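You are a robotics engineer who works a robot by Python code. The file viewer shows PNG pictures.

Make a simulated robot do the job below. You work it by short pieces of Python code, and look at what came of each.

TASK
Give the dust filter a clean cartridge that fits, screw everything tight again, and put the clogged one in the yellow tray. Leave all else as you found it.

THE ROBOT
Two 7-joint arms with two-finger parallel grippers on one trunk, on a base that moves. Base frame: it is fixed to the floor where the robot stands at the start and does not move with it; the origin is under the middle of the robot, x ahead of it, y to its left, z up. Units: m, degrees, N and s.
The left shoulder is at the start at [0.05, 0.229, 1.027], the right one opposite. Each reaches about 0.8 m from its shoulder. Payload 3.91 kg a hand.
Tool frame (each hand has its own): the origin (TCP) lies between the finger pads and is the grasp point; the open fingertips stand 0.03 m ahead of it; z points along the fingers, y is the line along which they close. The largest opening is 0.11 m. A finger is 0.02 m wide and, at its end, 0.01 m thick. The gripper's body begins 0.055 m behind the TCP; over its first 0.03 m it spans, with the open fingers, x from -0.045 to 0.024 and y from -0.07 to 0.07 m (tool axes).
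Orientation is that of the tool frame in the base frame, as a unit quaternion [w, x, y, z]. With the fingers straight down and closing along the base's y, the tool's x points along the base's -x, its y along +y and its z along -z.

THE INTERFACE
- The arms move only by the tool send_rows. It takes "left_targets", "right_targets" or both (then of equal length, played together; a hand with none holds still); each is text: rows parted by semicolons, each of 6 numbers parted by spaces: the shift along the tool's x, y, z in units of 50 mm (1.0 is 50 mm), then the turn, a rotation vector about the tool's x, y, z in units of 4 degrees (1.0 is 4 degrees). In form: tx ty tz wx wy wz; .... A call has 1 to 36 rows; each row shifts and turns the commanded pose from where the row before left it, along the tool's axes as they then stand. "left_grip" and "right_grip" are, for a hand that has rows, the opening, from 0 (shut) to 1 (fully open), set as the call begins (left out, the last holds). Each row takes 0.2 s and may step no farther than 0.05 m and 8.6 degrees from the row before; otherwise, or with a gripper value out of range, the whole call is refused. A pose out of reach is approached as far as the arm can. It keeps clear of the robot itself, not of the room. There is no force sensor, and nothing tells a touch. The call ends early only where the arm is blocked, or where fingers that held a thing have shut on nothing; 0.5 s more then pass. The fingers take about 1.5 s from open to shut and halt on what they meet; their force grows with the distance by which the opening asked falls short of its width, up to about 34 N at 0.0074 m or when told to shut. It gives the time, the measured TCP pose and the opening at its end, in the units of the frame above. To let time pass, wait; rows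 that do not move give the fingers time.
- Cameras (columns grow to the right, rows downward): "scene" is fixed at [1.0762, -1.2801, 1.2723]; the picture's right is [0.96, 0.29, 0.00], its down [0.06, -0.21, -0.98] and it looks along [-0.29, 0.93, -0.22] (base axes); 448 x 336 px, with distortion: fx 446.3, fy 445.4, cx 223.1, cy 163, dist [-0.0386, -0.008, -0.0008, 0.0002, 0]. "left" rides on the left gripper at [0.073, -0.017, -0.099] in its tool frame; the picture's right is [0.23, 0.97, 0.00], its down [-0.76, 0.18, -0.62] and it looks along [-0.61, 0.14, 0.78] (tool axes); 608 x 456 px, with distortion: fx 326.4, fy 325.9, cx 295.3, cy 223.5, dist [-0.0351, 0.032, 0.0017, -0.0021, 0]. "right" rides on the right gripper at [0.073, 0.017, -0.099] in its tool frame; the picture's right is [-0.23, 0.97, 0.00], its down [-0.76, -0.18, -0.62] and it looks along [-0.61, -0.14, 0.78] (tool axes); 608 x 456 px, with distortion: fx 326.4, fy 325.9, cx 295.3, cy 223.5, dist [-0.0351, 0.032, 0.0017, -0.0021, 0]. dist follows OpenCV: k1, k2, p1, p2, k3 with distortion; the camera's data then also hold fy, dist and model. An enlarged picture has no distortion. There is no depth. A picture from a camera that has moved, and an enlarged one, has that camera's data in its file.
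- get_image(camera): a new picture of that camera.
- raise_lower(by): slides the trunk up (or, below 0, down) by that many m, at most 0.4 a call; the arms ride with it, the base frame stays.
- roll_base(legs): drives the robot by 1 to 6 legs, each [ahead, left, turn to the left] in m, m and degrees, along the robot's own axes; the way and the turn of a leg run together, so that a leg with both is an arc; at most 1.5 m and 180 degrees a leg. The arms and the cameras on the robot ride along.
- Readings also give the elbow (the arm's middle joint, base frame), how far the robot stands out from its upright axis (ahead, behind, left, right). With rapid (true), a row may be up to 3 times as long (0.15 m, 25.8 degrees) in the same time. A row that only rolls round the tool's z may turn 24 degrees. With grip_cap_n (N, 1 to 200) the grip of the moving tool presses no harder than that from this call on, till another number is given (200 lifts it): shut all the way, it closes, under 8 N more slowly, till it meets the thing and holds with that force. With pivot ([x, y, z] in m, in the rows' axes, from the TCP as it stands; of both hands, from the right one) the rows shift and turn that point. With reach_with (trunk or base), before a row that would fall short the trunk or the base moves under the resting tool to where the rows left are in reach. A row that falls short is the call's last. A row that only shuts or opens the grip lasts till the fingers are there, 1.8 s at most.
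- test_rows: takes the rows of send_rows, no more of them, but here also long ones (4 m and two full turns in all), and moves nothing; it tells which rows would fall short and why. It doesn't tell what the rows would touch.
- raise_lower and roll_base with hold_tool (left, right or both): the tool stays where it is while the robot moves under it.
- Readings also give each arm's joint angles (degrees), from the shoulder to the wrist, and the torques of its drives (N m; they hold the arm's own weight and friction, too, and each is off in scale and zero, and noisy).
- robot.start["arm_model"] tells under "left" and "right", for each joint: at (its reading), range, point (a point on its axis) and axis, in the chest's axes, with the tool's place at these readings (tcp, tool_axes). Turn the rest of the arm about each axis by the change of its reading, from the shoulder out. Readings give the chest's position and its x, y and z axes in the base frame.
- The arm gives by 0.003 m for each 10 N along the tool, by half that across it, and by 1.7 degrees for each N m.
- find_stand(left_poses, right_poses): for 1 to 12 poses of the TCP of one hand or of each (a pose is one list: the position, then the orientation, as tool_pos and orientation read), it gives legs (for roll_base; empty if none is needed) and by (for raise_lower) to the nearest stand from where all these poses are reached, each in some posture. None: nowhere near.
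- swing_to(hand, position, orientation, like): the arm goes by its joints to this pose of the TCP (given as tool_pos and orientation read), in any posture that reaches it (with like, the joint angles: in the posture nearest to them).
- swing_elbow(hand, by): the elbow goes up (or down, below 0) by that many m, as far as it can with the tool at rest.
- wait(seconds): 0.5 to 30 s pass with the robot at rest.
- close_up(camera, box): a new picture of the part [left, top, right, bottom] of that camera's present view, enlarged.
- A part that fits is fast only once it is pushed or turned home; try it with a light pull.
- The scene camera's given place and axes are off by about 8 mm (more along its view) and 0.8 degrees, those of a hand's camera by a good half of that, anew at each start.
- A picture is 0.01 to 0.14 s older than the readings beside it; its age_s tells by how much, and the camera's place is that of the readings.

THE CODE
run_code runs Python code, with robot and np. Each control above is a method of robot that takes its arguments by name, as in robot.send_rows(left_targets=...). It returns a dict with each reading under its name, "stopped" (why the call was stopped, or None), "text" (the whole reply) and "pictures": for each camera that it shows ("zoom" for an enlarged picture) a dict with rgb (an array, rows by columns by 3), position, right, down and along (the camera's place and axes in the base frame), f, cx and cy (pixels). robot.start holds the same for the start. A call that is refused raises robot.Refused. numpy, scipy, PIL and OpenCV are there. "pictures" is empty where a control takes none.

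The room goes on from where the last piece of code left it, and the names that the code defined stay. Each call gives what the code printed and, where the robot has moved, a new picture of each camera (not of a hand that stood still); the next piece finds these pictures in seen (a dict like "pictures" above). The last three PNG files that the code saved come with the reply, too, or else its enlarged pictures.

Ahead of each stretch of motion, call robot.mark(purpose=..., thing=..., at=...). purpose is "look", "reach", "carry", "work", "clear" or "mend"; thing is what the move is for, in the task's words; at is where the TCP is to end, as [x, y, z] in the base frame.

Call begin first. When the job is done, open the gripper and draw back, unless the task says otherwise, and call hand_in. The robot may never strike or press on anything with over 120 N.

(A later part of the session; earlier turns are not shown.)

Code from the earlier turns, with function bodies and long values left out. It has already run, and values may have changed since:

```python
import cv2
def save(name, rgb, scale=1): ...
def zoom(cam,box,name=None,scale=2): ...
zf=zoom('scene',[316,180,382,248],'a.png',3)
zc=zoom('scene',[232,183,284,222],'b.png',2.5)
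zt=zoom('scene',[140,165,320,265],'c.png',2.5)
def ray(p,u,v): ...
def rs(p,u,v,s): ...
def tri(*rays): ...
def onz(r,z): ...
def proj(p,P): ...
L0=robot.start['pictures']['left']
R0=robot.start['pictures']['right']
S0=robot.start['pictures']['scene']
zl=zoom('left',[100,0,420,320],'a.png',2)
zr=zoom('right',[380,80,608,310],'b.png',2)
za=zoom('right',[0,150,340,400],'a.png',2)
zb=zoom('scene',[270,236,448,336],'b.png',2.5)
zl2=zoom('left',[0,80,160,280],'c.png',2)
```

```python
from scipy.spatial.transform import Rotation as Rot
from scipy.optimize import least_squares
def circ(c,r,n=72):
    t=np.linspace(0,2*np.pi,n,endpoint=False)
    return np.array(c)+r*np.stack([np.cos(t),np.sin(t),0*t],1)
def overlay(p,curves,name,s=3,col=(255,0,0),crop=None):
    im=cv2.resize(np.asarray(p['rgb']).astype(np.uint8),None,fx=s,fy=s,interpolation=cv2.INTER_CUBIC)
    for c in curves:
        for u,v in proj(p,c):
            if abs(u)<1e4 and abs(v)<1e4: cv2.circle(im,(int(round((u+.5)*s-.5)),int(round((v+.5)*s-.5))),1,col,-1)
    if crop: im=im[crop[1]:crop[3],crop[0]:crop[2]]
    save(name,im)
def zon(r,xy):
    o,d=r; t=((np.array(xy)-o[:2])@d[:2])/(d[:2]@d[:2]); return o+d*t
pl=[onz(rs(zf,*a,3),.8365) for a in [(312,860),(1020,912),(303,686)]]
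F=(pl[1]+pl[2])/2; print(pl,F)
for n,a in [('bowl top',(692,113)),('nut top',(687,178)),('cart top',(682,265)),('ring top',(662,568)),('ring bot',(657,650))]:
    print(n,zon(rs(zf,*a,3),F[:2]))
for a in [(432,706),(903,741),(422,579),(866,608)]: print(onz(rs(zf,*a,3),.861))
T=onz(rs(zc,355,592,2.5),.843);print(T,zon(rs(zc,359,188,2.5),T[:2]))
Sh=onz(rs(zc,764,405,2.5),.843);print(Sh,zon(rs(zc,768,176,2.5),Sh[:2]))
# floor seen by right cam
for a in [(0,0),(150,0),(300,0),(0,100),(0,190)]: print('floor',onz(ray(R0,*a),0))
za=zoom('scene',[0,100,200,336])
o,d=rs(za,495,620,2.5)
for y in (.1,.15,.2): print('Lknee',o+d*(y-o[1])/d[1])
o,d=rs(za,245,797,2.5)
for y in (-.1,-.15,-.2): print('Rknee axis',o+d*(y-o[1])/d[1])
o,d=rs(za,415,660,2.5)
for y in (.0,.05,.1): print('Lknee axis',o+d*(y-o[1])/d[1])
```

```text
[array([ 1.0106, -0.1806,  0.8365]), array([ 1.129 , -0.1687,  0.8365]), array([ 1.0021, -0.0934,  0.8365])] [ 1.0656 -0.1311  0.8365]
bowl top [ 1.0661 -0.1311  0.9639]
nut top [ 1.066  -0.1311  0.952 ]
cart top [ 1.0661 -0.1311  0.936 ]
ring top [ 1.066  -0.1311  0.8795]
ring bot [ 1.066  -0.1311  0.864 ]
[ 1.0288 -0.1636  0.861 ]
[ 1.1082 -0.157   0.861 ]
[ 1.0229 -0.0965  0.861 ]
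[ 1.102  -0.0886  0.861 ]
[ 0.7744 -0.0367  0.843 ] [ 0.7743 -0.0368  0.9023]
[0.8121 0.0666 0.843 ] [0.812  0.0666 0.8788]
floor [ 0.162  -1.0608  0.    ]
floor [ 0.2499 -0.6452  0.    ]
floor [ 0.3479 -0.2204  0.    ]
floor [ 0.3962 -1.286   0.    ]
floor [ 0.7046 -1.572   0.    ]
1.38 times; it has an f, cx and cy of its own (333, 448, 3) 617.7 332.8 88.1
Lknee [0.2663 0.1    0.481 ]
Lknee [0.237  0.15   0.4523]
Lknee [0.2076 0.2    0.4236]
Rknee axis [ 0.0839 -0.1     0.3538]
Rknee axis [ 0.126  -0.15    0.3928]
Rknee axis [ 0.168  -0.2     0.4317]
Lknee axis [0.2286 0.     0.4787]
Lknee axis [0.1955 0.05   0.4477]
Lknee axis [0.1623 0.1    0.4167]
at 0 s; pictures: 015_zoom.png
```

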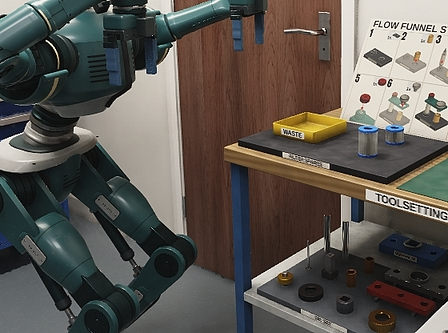

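```python
AM=robot.start['arm_model']
def fk(hand,q,full=False):
    m=AM[hand];R=np.eye(3);t=np.zeros(3);pts=[]
    for i in range(7):
        p=np.array(m['point'][i]);a=np.array(m['axis'][i]);a=a/np.linalg.norm(a)
        pts.append(R@p+t)
        Ri=Rot.from_rotvec(a*np.radians(q[i]-m['at'][i])).as_matrix()
        t=R@(p-Ri@p)+t;R=R@Ri
    P=R@np.array(m['tcp'])+t;RR=R@np.array(m['tool_axes']).T
    return (P,RR,pts) if full else (P,RR)
def Rz(d): return Rot.from_euler('z',d,degrees=True).as_matrix()
def tool(az,down):
    # fingers point toward azimuth az, 'down' degrees under the horizontal; camera on top / behind
    a=np.radians(az);e=np.radians(down)
    z=np.array([np.cos(a)*np.cos(e),np.sin(a)*np.cos(e),-np.sin(e)])
    x=np.array([np.cos(a)*np.sin(e),np.sin(a)*np.sin(e),np.cos(e)])
    return np.stack([x,np.cross(z,x),z],1)
def ik(hand,P,R,chest,q0,elz=None):
    c,h=np.array(chest[:3]),chest[3]
    Pc=Rz(-h)@(np.array(P)-c);Rc=Rz(-h)@R
    rg=np.array(AM[hand]['range']);q0=np.clip(q0,rg[:,0]+1,rg[:,1]-1)
    def f(q):
        p,r,pts=fk(hand,q,True)
        e=[*(p-Pc)*1000,*Rot.from_matrix(r@Rc.T).as_rotvec()*300,*(q-q0)*.002]
        if elz is not None: e.append((pts[3][2]+c[2]-elz)*30)
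        return e
    s=least_squares(f,q0,bounds=(rg[:,0],rg[:,1]))
    p,r,pts=fk(hand,s.x,True)
    return s.x.round(0),round(float(np.linalg.norm(s.fun[:6])),1),(Rz(h)@pts[3]+c).round(3)
U=np.array([.946,-.325]);V=np.array([.325,.946]);C0=np.array([.433,-.0365])
def uv(u,v): return C0+u*U+v*V
def touv(p): return np.array([(np.array(p[:2])-C0)@U,(np.array(p[:2])-C0)@V])
Tray=np.array([.603,.077,.846])
qL=np.array(AM['left']['at']);qR=np.array(AM['right']['at'])
for (u,v,h,zc_) in [(.37,-.38,55,1.18),(.40,-.37,52,1.18),(.40,-.37,52,1.12)]:
    ch=[*uv(u,v),zc_,h];print(np.round(ch,3))
    for n,P,R in [('bowl',[F[0],F[1],.95],tool(180,90)),('up',[F[0],F[1],1.07],tool(180,90)),('park',[*uv(.75,.09),.915],tool(180,90))]:
        print(' R',n,ik('right',P,R,ch,qR,zc_+.03))
    for n,P,R in [('hold',[F[0]-.04,F[1],.86],tool(5.7,25)),('hold35',[F[0]-.04,F[1],.86],tool(5.7,35)),('cart',[F[0],F[1],.92],tool(5.7,35)),('cartup',[F[0],F[1],1.02],tool(5.7,35)),('cart90',[F[0],F[1],.93],tool(5.7,90)),('tray',[*Tray[:2],.89],tool(50,35)),('spare',[*T[:2],.89],tool(10,35))]:
        print(' L',n,ik('left',P,R,ch,np.array([40,30,-30,90,-40,30,60.]),zc_-.15))
```

```text
[ 0.66  -0.516  1.18  55.   ]
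 R bowl (array([  97.,   21., -110.,   73.,  -78.,   76.,  -75.]), 0.0, array([ 1.121, -0.418,  1.21 ]))
 R up (array([ 95.,  22., -84.,  72., -88.,  99., -75.]), 0.0, array([ 1.124, -0.422,  1.21 ]))
 R park (array([  98.,   33., -120.,   74.,  -75.,   69.,  -89.]), 0.0, array([ 1.156, -0.476,  1.21 ]))
 L hold (array([  46.,   19.,  -76.,   87., -164.,   25.,   37.]), 0.1, array([ 0.558, -0.115,  0.977]))
 L hold35 (array([  60.,   19.,  -89.,   87., -153.,   32.,   43.]), 0.0, array([ 0.583, -0.085,  1.03 ]))
 L cart (array([  60.,   13.,  -78.,   84., -143.,   41.,   29.]), 0.0, array([ 0.614, -0.097,  1.03 ]))
 L cartup (array([  59.,    9.,  -60.,   90., -140.,   59.,   19.]), 0.0, array([ 0.63 , -0.104,  1.03 ]))
 L cart90 (array([  80.,  -23.,  -75.,   24., -111.,   89.,   -4.]), 1.1, array([ 0.772, -0.199,  1.134]))
 L tray (array([ -20.,   60.,    2.,  117., -149.,   35.,   31.]), 0.0, array([ 0.26 , -0.217,  1.03 ]))
 L spare (array([  22.,   60.,  -45.,  117., -124.,   31.,   -0.]), 0.0, array([ 0.33 , -0.132,  1.03 ]))
[ 0.691 -0.517  1.18  52.   ]
 R bowl (array([  97.,   14., -109.,   73.,  -78.,   76.,  -72.]), 0.0, array([ 1.136, -0.415,  1.21 ]))
 R up (array([ 95.,  15., -83.,  71., -88.,  99., -72.]), 0.0, array([ 1.139, -0.418,  1.21 ]))
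 R park (array([  98.,   28., -118.,   75.,  -76.,   69.,  -85.]), 0.0, array([ 1.177, -0.477,  1.21 ]))
 L hold (array([  38.,   27.,  -68.,   96., -164.,   28.,   32.]), 0.2, array([ 0.556, -0.117,  0.96 ]))
 L hold35 (array([  58.,   28.,  -88.,   97., -158.,   34.,   48.]), 0.0, array([ 0.587, -0.068,  1.03 ]))
 L cart (array([  59.,   22.,  -78.,   95., -147.,   42.,   35.]), 0.0, array([ 0.619, -0.075,  1.03 ]))
 L cartup (array([  58.,   19.,  -61.,  101., -139.,   60.,   25.]), 0.0, array([ 0.634, -0.08 ,  1.03 ]))
 L cart90 (array([  57.,  -20.,  -30.,   52., -164.,  109.,   -9.]), 0.0, array([ 0.786, -0.208,  1.038]))
 L tray (array([ 116.,  103., -147.,  119., -164.,   21.,   63.]), 8.7, array([ 0.272, -0.187,  1.138]))
 L spare (array([  -1.,   63.,  -22.,  121., -117.,   32.,  -10.]), 0.0, array([ 0.337, -0.157,  1.03 ]))
[ 0.691 -0.517  1.12  52.   ]
 R bowl (array([ 96.,  16., -96.,  73., -83.,  88., -72.]), 0.0, array([ 1.141, -0.422,  1.15 ]))
 R up (array([ 94.,  12., -69.,  66., -95., 112., -73.]), 0.0, array([ 1.126, -0.404,  1.15 ]))
 R park (array([  97.,   31., -105.,   77.,  -81.,   81.,  -84.]), 0.0, array([ 1.185, -0.492,  1.15 ]))
 L hold (array([  53.,   31.,  -78.,  104., -164.,   33.,   47.]), 0.0, array([ 0.563, -0.073,  0.956]))
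 L hold35 (array([  57.,   29.,  -78.,  104., -149.,   43.,   37.]), 0.0, array([ 0.581, -0.067,  0.97 ]))
 L cart (array([  58.,   21.,  -68.,   99., -142.,   53.,   28.]), 0.0, array([ 0.624, -0.077,  0.97 ]))
 L cartup (array([  58.,   13.,  -50.,  102., -138.,   72.,   19.]), 0.0, array([ 0.661, -0.092,  0.97 ]))
 L cart90 (array([  64.,  -18.,  -33.,   54., -155.,  115.,   -5.]), 0.0, array([ 0.792, -0.189,  1.01 ]))
 L tray (array([ 136.,  119., -147.,  124., -134.,   38.,   23.]), 0.1, array([ 0.271, -0.234,  1.005]))
 L spare (array([  -2.,   62.,  -11.,  127., -114.,   43.,   -7.]), 0.0, array([ 0.337, -0.157,  0.97 ]))
at 0 s; pictures: none, as the robot has not moved
```

```python
zg=zoom('scene',[115,50,205,142])
def Rq(q): return Rot.from_quat([q[1],q[2],q[3],q[0]]).as_matrix()
Pl=np.array(robot.start['left_tool_pos']);Rl=Rq(robot.start['left_orientation'])
g=[Pl+Rl@np.array([x,-0.017,z]) for x in np.arange(-.06,.121,.02) for z in np.arange(-.22,.041,.02)]
overlay(zg,[np.array(g),circ(L0['position'],.002,12)],'a.png',3)
for (u,v,h,zc_) in [(.37,-.38,55,1.18),(.32,-.36,60,1.18),(.33,-.35,66,1.18),(.33,-.35,66,1.22)]:
    ch=[*uv(u,v),zc_,h];print(np.round(ch,3))
    for n,P,R in [('bowl',[F[0],F[1],.95],tool(180,90)),('up',[F[0],F[1],1.07],tool(180,90)),('park',[*uv(.76,.08),.915],tool(180,90))]:
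        print(' R',n,ik('right',P,R,ch,qR,zc_+.02))
    for e in (.97,1.02,1.07,1.12,1.17):
        print(' L hold',ik('left',[F[0]-.04,F[1],.863],tool(5.7,24),ch,np.array([60,20,-80,80,-120,20,20.]),e))
    for n,P,R in [('cart',[F[0],F[1],.92],tool(5.7,50)),('cartup',[F[0],F[1],1.02],tool(5.7,50)),('tray',[*Tray[:2],.89],tool(20,50)),('spare',[*T[:2],.89],tool(5.7,50))]:
        print(' L',n,ik('left',P,R,ch,np.array([60,30,-80,90,-100,40,0.]),zc_-.1))
```

```text
3.59 times; it has an f, cx and cy of its own (333, 448, 3) 1602.4 451.3 408.3
[ 0.66  -0.516  1.18  55.   ]
 R bowl (array([  95.,   21., -106.,   73.,  -81.,   78.,  -75.]), 0.0, array([ 1.123, -0.42 ,  1.2  ]))
 R up (array([ 93.,  22., -80.,  72., -91., 102., -75.]), 0.0, array([ 1.123, -0.42 ,  1.2  ]))
 R park (array([  96.,   37., -115.,   76.,  -79.,   71.,  -89.]), 0.0, array([ 1.164, -0.493,  1.2  ]))
 L hold (array([  44.,   19.,  -73.,   87., -164.,   25.,   34.]), 0.0, array([ 0.555, -0.122,  0.97 ]))
 L hold (array([  45.,   19.,  -74.,   87., -164.,   25.,   35.]), 0.1, array([ 0.555, -0.12 ,  0.972]))
 L hold (array([  45.,   19.,  -74.,   87., -164.,   25.,   36.]), 0.2, array([ 0.555, -0.12 ,  0.972]))
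 L hold (array([  45.,   19.,  -74.,   87., -164.,   25.,   36.]), 0.4, array([ 0.555, -0.119,  0.972]))
 L hold (array([  45.,   19.,  -74.,   87., -164.,   24.,   36.]), 0.5, array([ 0.555, -0.119,  0.973]))
 L cart (array([  71.,    8.,  -85.,   78., -125.,   51.,   25.]), 0.0, array([ 0.648, -0.09 ,  1.08 ]))
 L cartup (array([  70.,    6.,  -65.,   82., -127.,   70.,   19.]), 0.0, array([ 0.66 , -0.096,  1.08 ]))
 L tray (array([ -4.,  72.,  -9., 104., -94.,  46., -26.]), 0.0, array([ 0.268, -0.164,  1.08 ]))
 L spare (array([  50.,   62.,  -70.,  115., -115.,   43.,    3.]), 0.0, array([ 0.358, -0.087,  1.08 ]))
[ 0.619 -0.481  1.18  60.   ]
 R bowl (array([  96.,   38., -106.,   84.,  -84.,   78.,  -75.]), 0.0, array([ 1.123, -0.42 ,  1.2  ]))
 R up (array([ 94.,  38., -81.,  83., -88., 101., -75.]), 0.0, array([ 1.123, -0.42 ,  1.2  ]))
 R park (array([  98.,   52., -116.,   82.,  -82.,   71.,  -92.]), 0.0, array([ 1.146, -0.491,  1.2  ]))
 L hold (array([  46.,    5.,  -76.,   76., -164.,   25.,   33.]), 0.0, array([ 0.554, -0.124,  0.968]))
 L hold (array([  46.,    5.,  -76.,   76., -164.,   25.,   33.]), 0.1, array([ 0.554, -0.124,  0.968]))
 L hold (array([  46.,    5.,  -76.,   76., -164.,   25.,   33.]), 0.3, array([ 0.555, -0.123,  0.969]))
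 L hold (array([  46.,    5.,  -77.,   76., -164.,   25.,   33.]), 0.4, array([ 0.555, -0.123,  0.969]))
 L hold (array([  47.,    5.,  -77.,   76., -164.,   25.,   33.]), 0.6, array([ 0.555, -0.122,  0.97 ]))
 L cart (array([  70.,   -9.,  -84.,   62., -124.,   50.,   21.]), 0.0, array([ 0.646, -0.108,  1.08 ]))
 L cartup (array([  69.,  -12.,  -63.,   67., -133.,   70.,   14.]), 0.0, array([ 0.657, -0.119,  1.08 ]))
 L tray (array([  29.,   69.,  -45.,  109., -104.,   43.,  -11.]), 0.0, array([ 0.234, -0.119,  1.08 ]))
 L spare (array([  63.,   48.,  -85.,  112., -122.,   44.,   15.]), 0.0, array([ 0.356, -0.043,  1.08 ]))
[ 0.631 -0.475  1.18  66.   ]
 R bowl (array([  97.,   49., -107.,   95.,  -86.,   78.,  -69.]), 0.0, array([ 1.151, -0.413,  1.2  ]))
 R up (array([ 95.,  49., -82.,  93., -86., 101., -69.]), 0.0, array([ 1.151, -0.413,  1.2  ]))
 R park (array([ 101.,   64., -119.,   92.,  -86.,   71.,  -88.]), 0.0, array([ 1.17 , -0.493,  1.2  ]))
 L hold (array([  47.,   -0.,  -79.,   74., -160.,   23.,   28.]), 0.0, array([ 0.554, -0.136,  0.97 ]))
 L hold (array([  51.,    0.,  -85.,   74., -164.,   22.,   39.]), 0.1, array([ 0.557, -0.123,  0.985]))
 L hold (array([  51.,    0.,  -85.,   74., -164.,   22.,   39.]), 0.2, array([ 0.557, -0.122,  0.986]))
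 L hold (array([  51.,    0.,  -85.,   74., -164.,   22.,   39.]), 0.4, array([ 0.557, -0.122,  0.986]))
 L hold (array([  51.,    0.,  -85.,   74., -164.,   22.,   39.]), 0.5, array([ 0.557, -0.122,  0.986]))
 L cart (array([  70.,  -15.,  -85.,   60., -123.,   50.,   17.]), 0.0, array([ 0.644, -0.122,  1.08 ]))
 L cartup (array([  68.,  -18.,  -63.,   64., -133.,   69.,   11.]), 0.0, array([ 0.656, -0.133,  1.08 ]))
 L tray (array([  44.,   65.,  -60.,  106., -103.,   43.,  -13.]), 0.0, array([ 0.238, -0.125,  1.08 ]))
 L spare (array([  65.,   42.,  -88.,  110., -119.,   43.,   12.]), 0.0, array([ 0.356, -0.055,  1.08 ]))
[ 0.631 -0.475  1.22  66.   ]
 R bowl (array([  97.,   47., -115.,   93.,  -86.,   70.,  -69.]), 0.0, array([ 1.147, -0.403,  1.24 ]))
 R up (array([ 95.,  50., -90.,  95., -86.,  94., -69.]), 0.0, array([ 1.153, -0.418,  1.24 ]))
 R park (array([ 101.,   60., -127.,   90.,  -84.,   63.,  -88.]), 0.0, array([ 1.168, -0.476,  1.24 ]))
 L hold (array([  34.,   -5.,  -65.,   67., -150.,   22.,   -2.]), 0.0, array([ 0.557, -0.191,  0.97 ]))
 L hold (array([  45.,   -2.,  -82.,   67., -164.,   17.,   31.]), 0.0, array([ 0.559, -0.146,  1.003]))
 L hold (array([  45.,   -2.,  -82.,   67., -164.,   17.,   32.]), 0.1, array([ 0.559, -0.146,  1.003]))
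 L hold (array([  45.,   -2.,  -82.,   67., -164.,   17.,   32.]), 0.2, array([ 0.559, -0.146,  1.004]))
 L hold (array([  45.,   -2.,  -82.,   67., -164.,   17.,   32.]), 0.3, array([ 0.559, -0.146,  1.004]))
 L cart (array([  70.,  -16.,  -94.,   55., -119.,   42.,   19.]), 0.0, array([ 0.649, -0.126,  1.12 ]))
 L cartup (array([  69.,  -15.,  -72.,   63., -128.,   62.,   14.]), 0.0, array([ 0.647, -0.125,  1.12 ]))
 L tray (array([  47.,   64.,  -70.,  101., -102.,   36.,  -14.]), 0.0, array([ 0.244, -0.119,  1.12 ]))
 L spare (array([  67.,   41.,  -96.,  106., -123.,   36.,   14.]), 0.0, array([ 0.364, -0.053,  1.12 ]))
at 0 s; pictures: a.png
```

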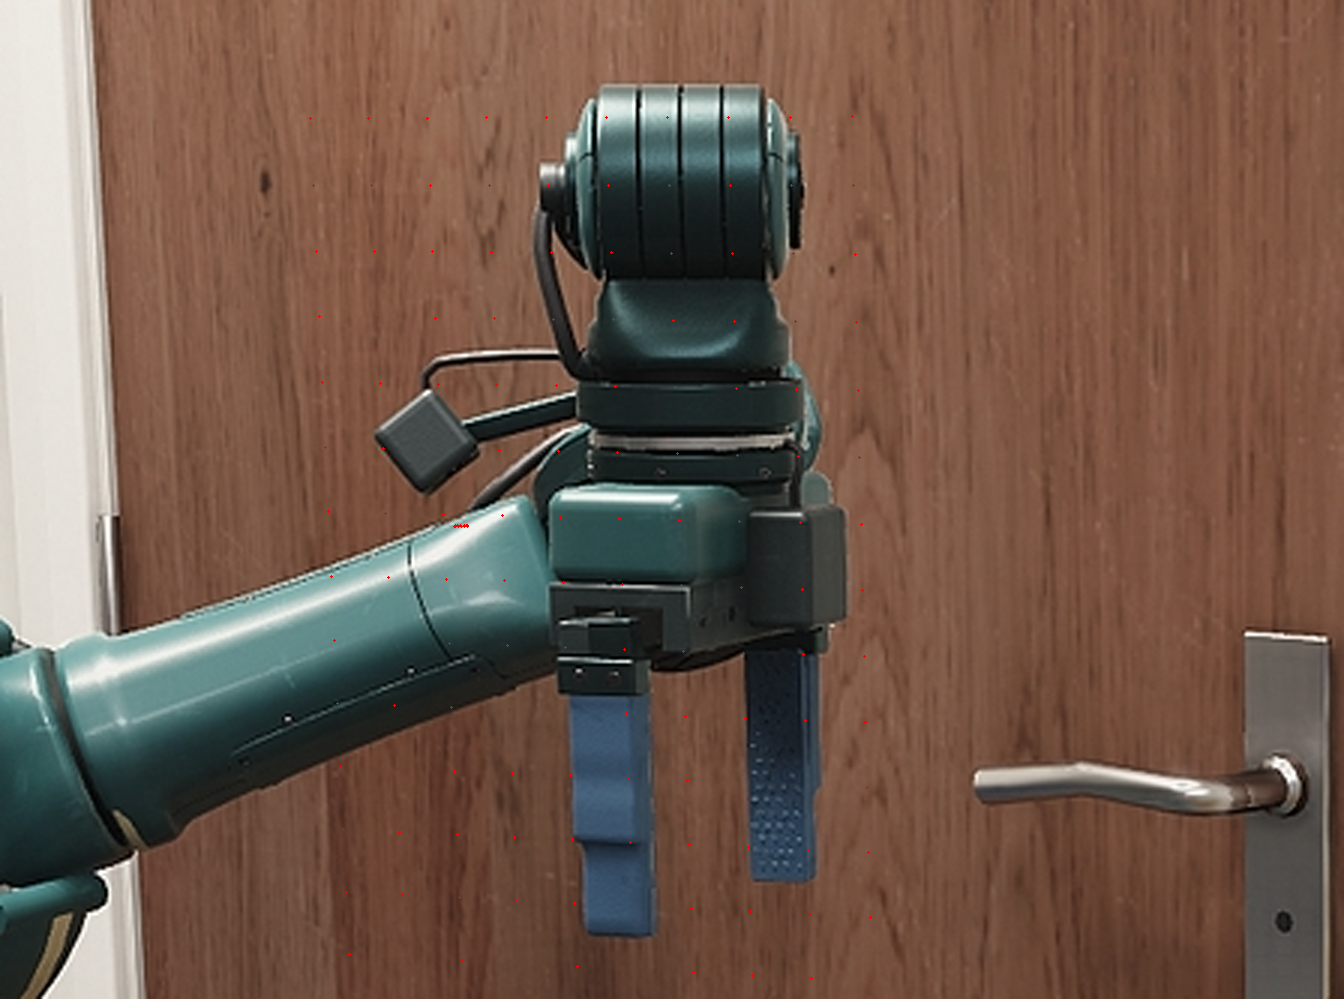

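```python
ST=dict(robot.start)
def upd(r,show=True):
    ST.update({k:v for k,v in r.items() if k not in('pictures',)})
    if show: print(r['text'])
    elif r.get('stopped'): print('STOPPED',r['stopped'])
    return r
def leg_to(x,y,h):
    x0,y0,h0=ST['robot x, y, heading'];th=h-h0
    d=Rz(-h0-th/2)@np.array([x-x0,y-y0,0])/np.sinc(np.radians(th)/2/np.pi)
    return [float(d[0]),float(d[1]),float(th)]
robot.mark(purpose='reach',thing='dust filter',at=[1.04,-0.37,1.18])
upd(robot.raise_lower(by=0.14),False)
lg=leg_to(.2,-.36,25);print(lg)
upd(robot.roll_base(legs=[lg]))
```

```text
[0.11950641765997759, -0.4006055767860834, 24.9]
clock: 6.5
left_tool_pos: [0.5623, -0.093, 1.2054]
left_orientation: [0.001, -0.215, 0.977, 0.0]
left_width: 0.1102
left_joint angles: [110.2, 24.1, -75.5, 85.2, -72.1, 113.4, -112.8]
left_joint torques: [14.19, -0.55, 5.0, -1.88, 0.32, 0.24, -0.04]
left_elbow: [0.3471, 0.0779, 1.2707]
right_tool_pos: [0.61, -0.4335, 1.1828]
right_orientation: [0.0, -0.216, 0.976, 0.0]
right_width: 0.1102
right_joint angles: [110.4, 56.0, -72.0, 115.3, -62.5, 115.3, -112.5]
right_joint torques: [9.45, -1.58, 4.99, -3.53, 0.07, 0.02, 0.05]
right_elbow: [0.6046, -0.7008, 1.2357]
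trunk travel left (down, up): [-0.386, 0.117]
robot x, y, heading: [0.1998, -0.3626, 25.1]
stands out: [0.49, 0.295, 0.406, 0.542]
chest position: [0.1985, -0.3649, 1.1657]
chest axes: [[0.9073, 0.4206, 0.0001], [-0.4206, 0.9073, -0.0003], [-0.0002, 0.0002, 1.0]]
at 6 s; pictures: scene, right, left
```

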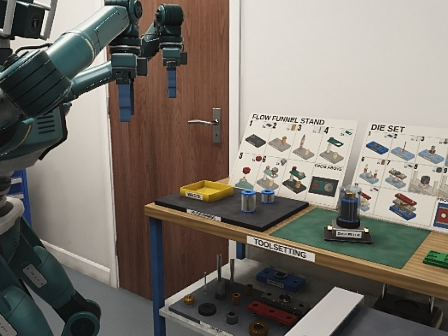

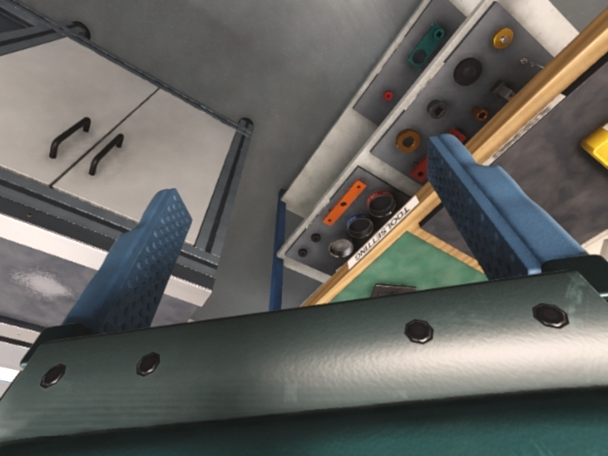

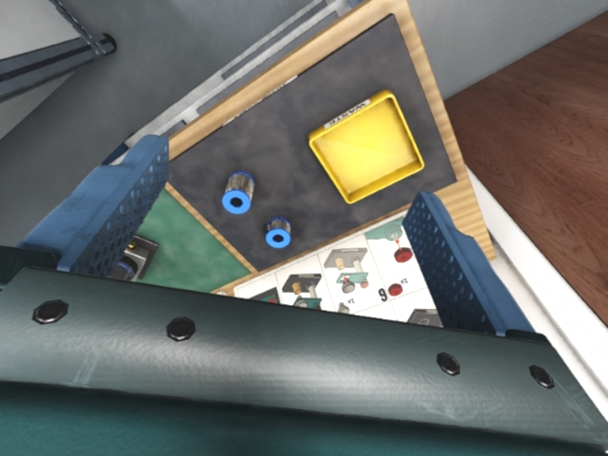

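```python
L1=seen['left'];R1=seen['right']
zl1=zoom('left',[205,160,315,255],'a.png',2)
zr1=zoom('right',[0,90,300,400],'b.png',2)
print(tri(ray(R1,212,291),rs(zb,407,502,2.5)))
print('foot',onz(ray(R1,246,125),0),touv(onz(ray(R1,246,125),0)),touv(onz(ray(R1,80,30),0)))
print('tall',tri(ray(L1,236,201),rs(zc,359,188,2.5)))
print('short',tri(ray(L1,278.5,238),rs(zc,768,176,2.5)))
print('plate',tri(ray(L1,159,244),rs(zf,303,686,3),ray(R1,416,287)))
```

```text
4.76 times; it has an f, cx and cy of its own (454, 608, 3) 1555.0 472.5 304.1
1.45 times; it has an f, cx and cy of its own (454, 608, 3) 474.4 460.4 196.1
(array([ 1.0535, -0.5063,  0.872 ]), [0.0021316796226880466, 0.0021316796226879997])
foot [ 1.0743 -0.5424  0.    ] [ 0.7711 -0.2702] [ 0.7537 -0.9026]
tall (array([ 0.7756, -0.0399,  0.9037]), [0.0006698880359169693, 0.0006698880359170457])
short (array([0.8129, 0.0646, 0.8799]), [0.0006893832004672485, 0.0006893832004671775])
plate (array([ 1.0026, -0.0898,  0.8332]), [0.0032449605378997246, 0.0019999765013723673, 0.004499149961715615])
at 6 s; pictures: a.png, b.png
```

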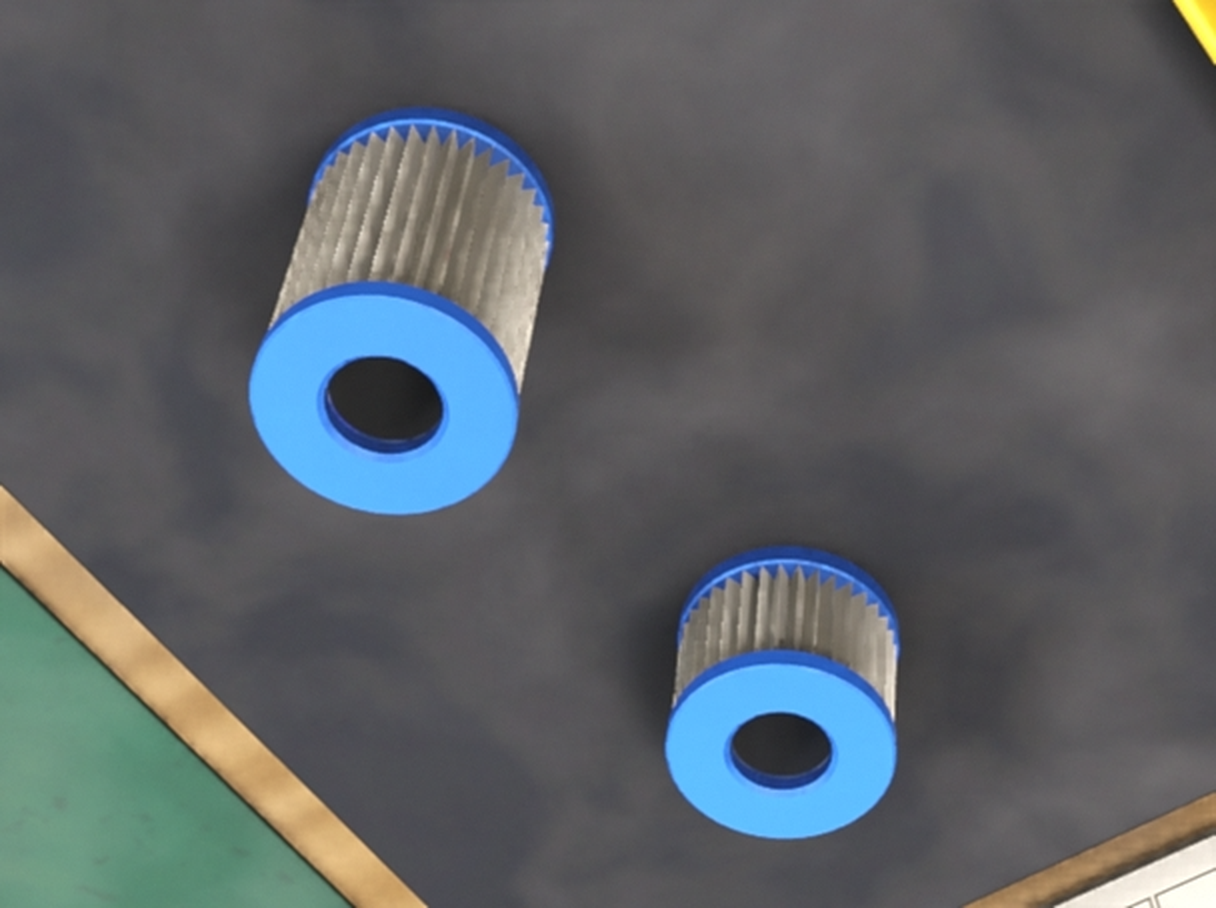

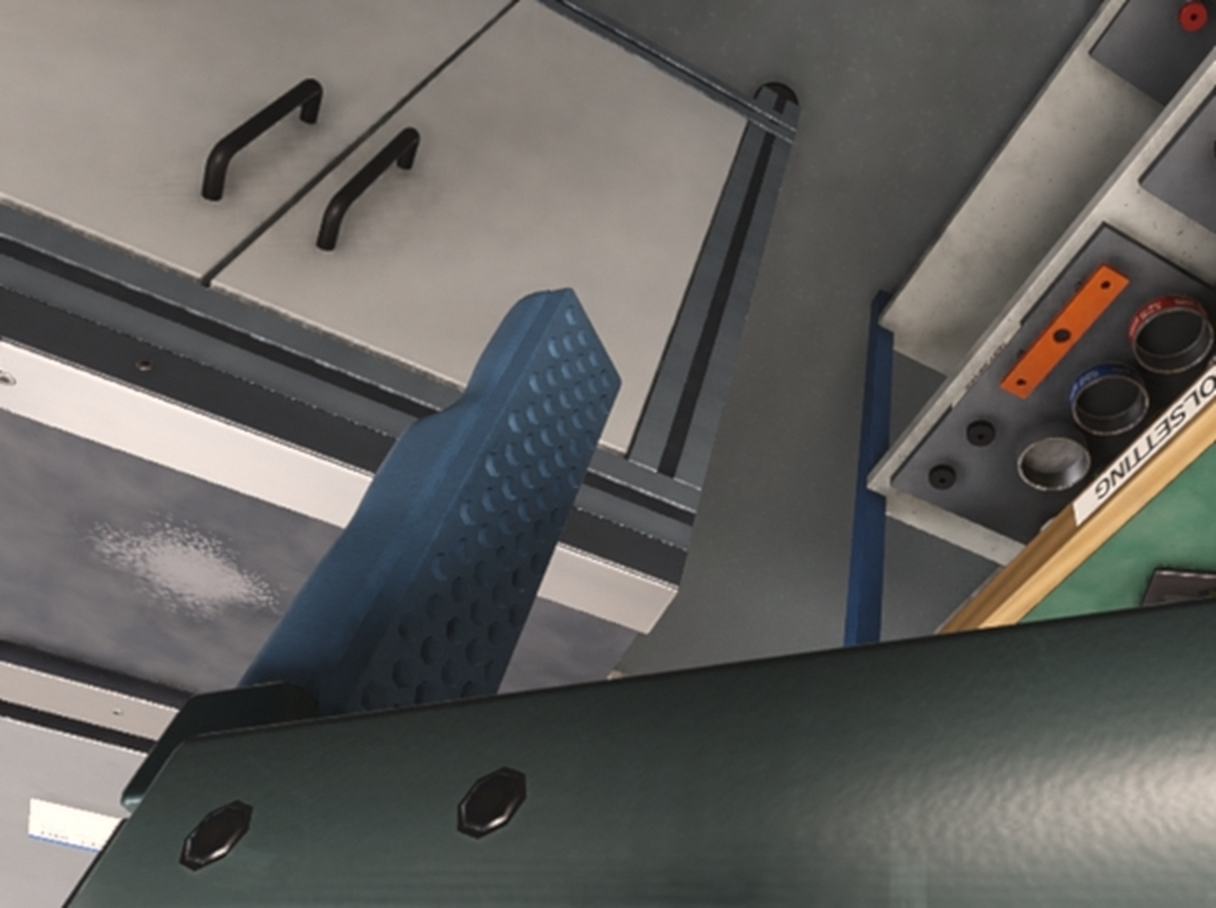

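```python
lg=leg_to(*uv(.365,-.375),56);print(lg)
upd(robot.roll_base(legs=[lg]))
```

```text
[0.2542790766539301, -0.41375187328188534, 30.9]
clock: 10.8
left_tool_pos: [0.8404, -0.1001, 1.2062]
left_orientation: [0.0, -0.467, 0.884, 0.0]
left_width: 0.1102
left_joint angles: [110.2, 24.1, -75.5, 85.2, -72.1, 113.4, -112.8]
left_joint torques: [14.27, 0.14, 5.16, -2.27, 0.31, 0.2, -0.01]
left_elbow: [0.568, -0.0654, 1.2733]
right_tool_pos: [1.0534, -0.3704, 1.1835]
right_orientation: [0.0, -0.467, 0.884, 0.0]
right_width: 0.1102
right_joint angles: [110.4, 56.0, -72.0, 115.3, -62.5, 115.3, -112.5]
right_joint torques: [9.56, -1.37, 4.97, -3.52, 0.07, 0.02, 0.05]
right_elbow: [1.1887, -0.6032, 1.2373]
trunk travel left (down, up): [-0.386, 0.117]
robot x, y, heading: [0.6659, -0.5225, 55.7]
stands out: [0.489, 0.295, 0.406, 0.542]
chest position: [0.6663, -0.521, 1.1653]
chest axes: [[0.5633, 0.8263, 0.0002], [-0.8263, 0.5633, -0.0003], [-0.0003, 0.0, 1.0]]
at 11 s; pictures: scene, right, left
```

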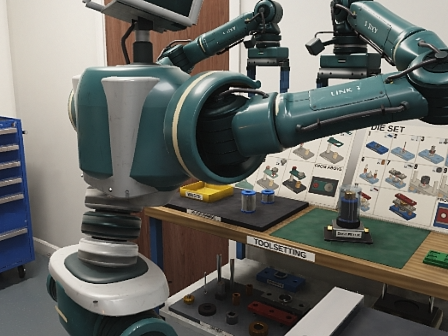

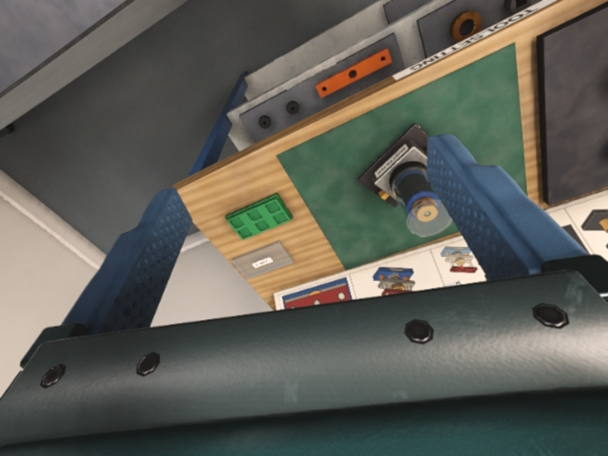

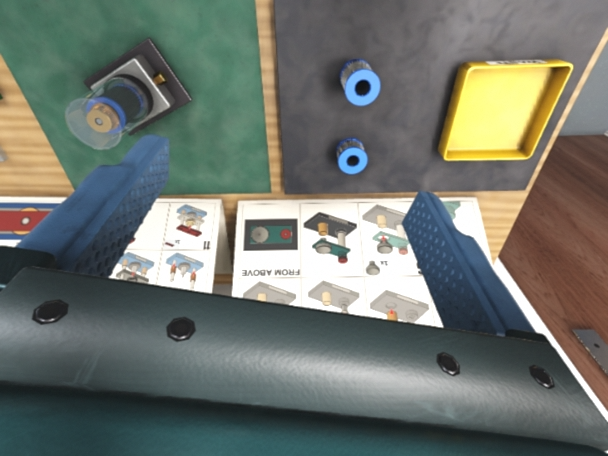

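```python
L2=seen['left'];R2=seen['right']
zl2=zoom('left',[50,30,210,155],'a.png',2)
zr2=zoom('right',[340,115,480,245],'b.png',2)
zl2b=zoom('left',[290,50,430,180],'c.png',2)
```

```text
3.57 times; it has an f, cx and cy of its own (454, 608, 3) 1166.6 897.3 700.5
3.45 times; it has an f, cx and cy of its own (454, 608, 3) 1124.5 -96.1 379.9
3.42 times; it has an f, cx and cy of its own (454, 608, 3) 1117.4 78.7 603.6
at 11 s; pictures: a.png, b.png, c.png
```

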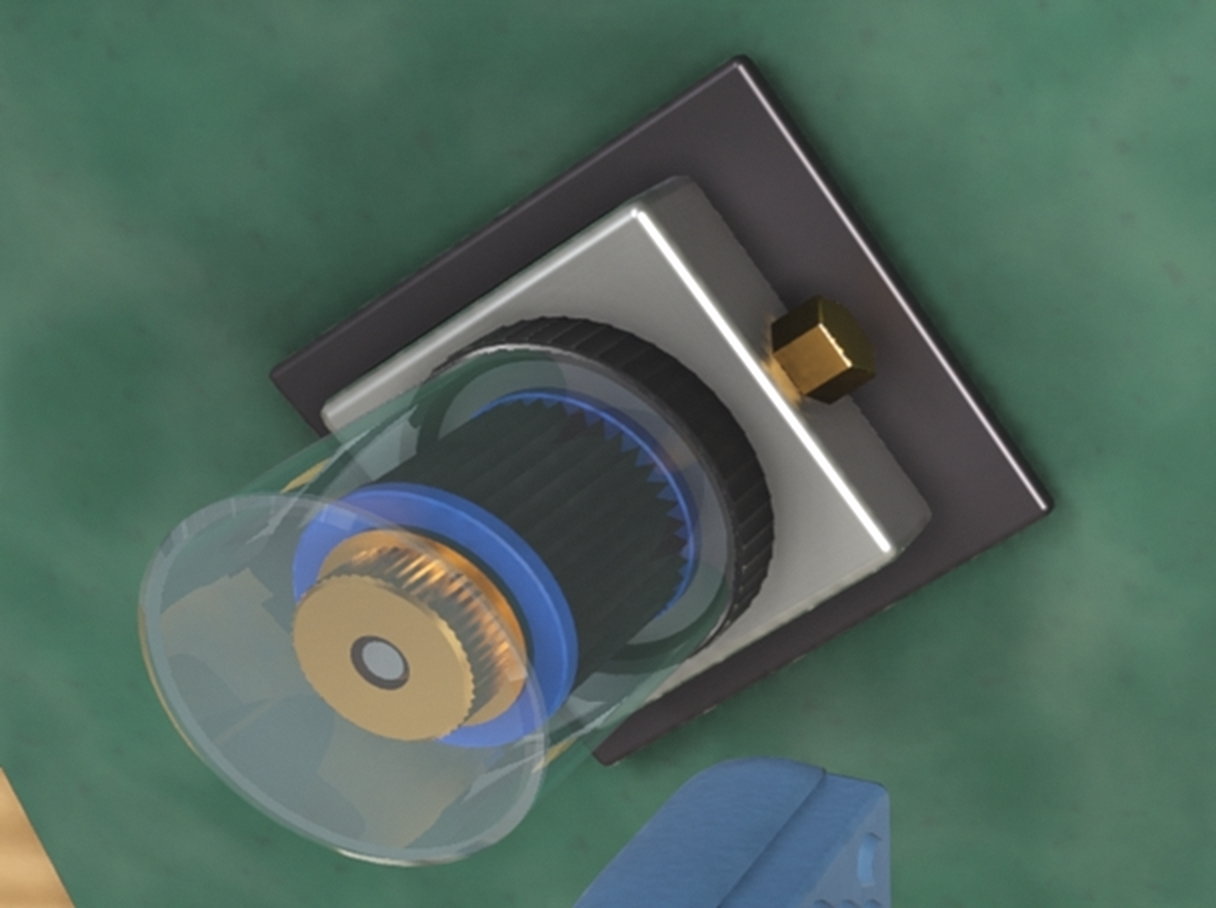

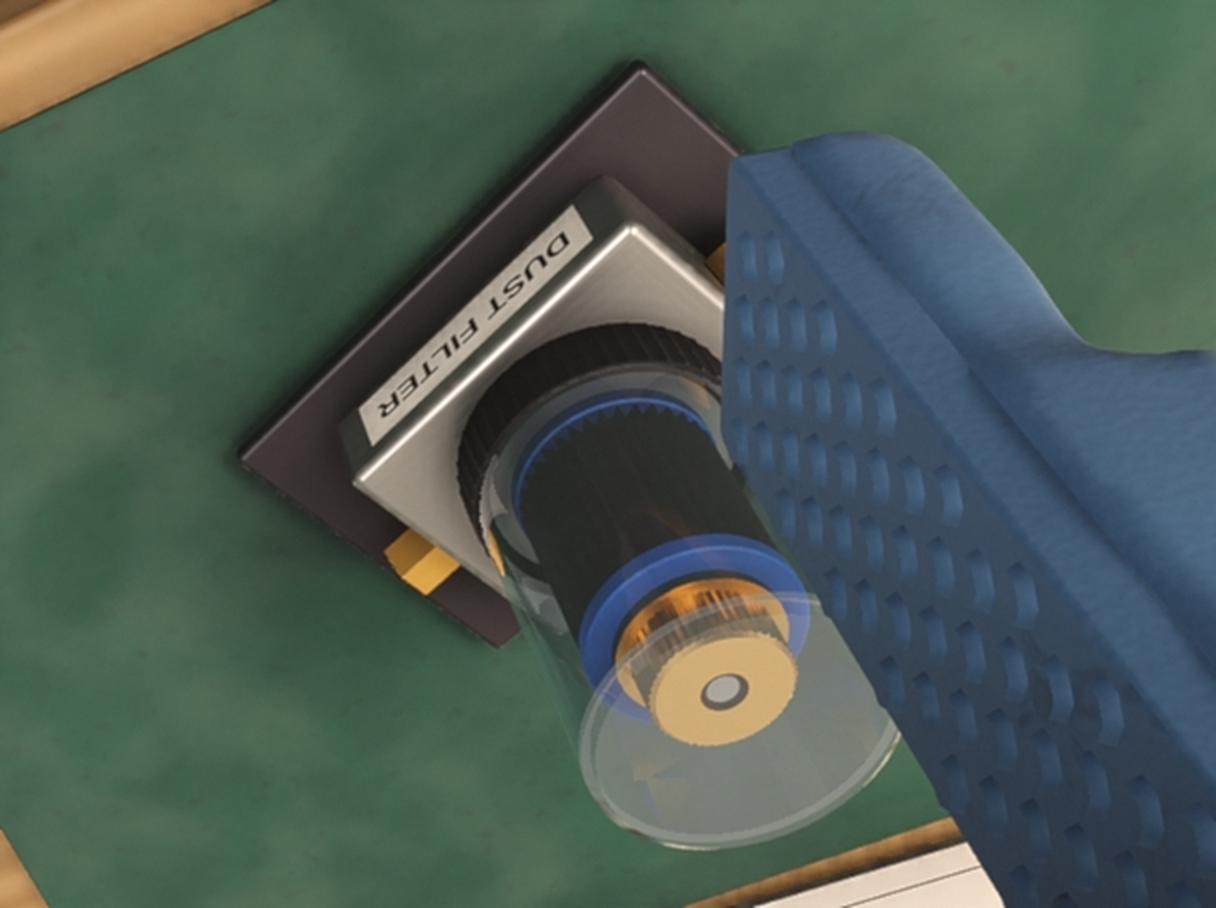

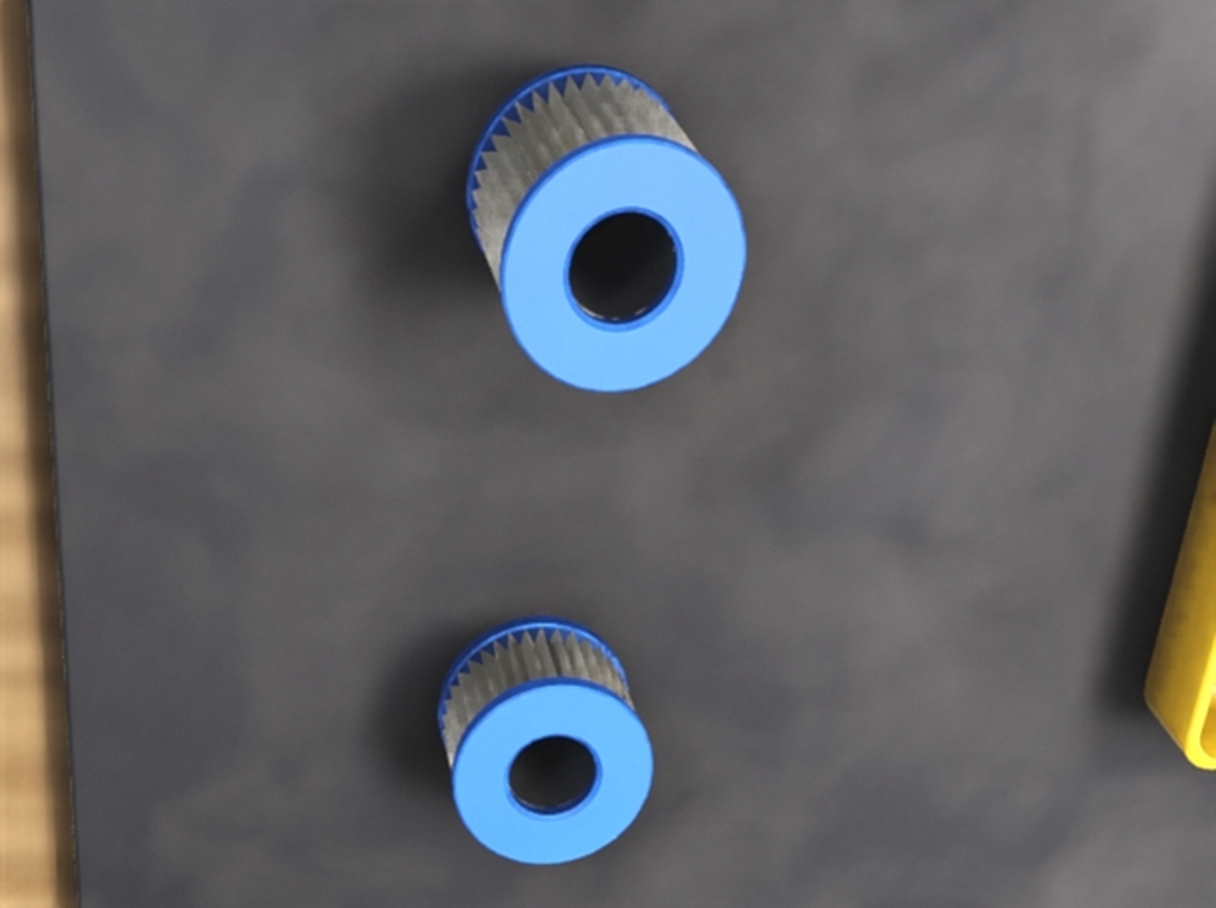

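```python
fLa=zoom('left',[120,125,200,185]);fLb=zoom('left',[385,180,465,240])
fRa=zoom('right',[130,178,210,238]);fRb=zoom('right',[400,125,480,185])
save('a.png',np.vstack([np.hstack([fLa['rgb'],fLb['rgb']]),np.hstack([fRa['rgb'],fRb['rgb']])]))
print(tri(rs(zl2,380,662,2),rs(zr2,724,692,2),rs(zf,687,177,3)))
print(tri(rs(zl2,380,662,2),rs(zr2,724,692,2)))
save('b.png',L2['rgb'],2);save('c.png',R2['rgb'],2)
```

```text
7.46 times; it has an f, cx and cy of its own (454, 608, 3) 2433.6 1317.1 742.7
7.45 times; it has an f, cx and cy of its own (454, 608, 3) 2431.4 -670.8 330.2
7.51 times; it has an f, cx and cy of its own (454, 608, 3) 2450.4 1247.7 345.4
7.42 times; it has an f, cx and cy of its own (454, 608, 3) 2420.4 -781.4 742.4
(array([ 1.0673, -0.1265,  0.9497]), [0.001429002570217852, 0.0026233055643461885, 0.0018107351773377046])
(array([ 1.0699, -0.1247,  0.945 ]), [0.0004471197841903844, 0.0004471197841901957])
at 11 s; pictures: a.png, b.png, c.png
```

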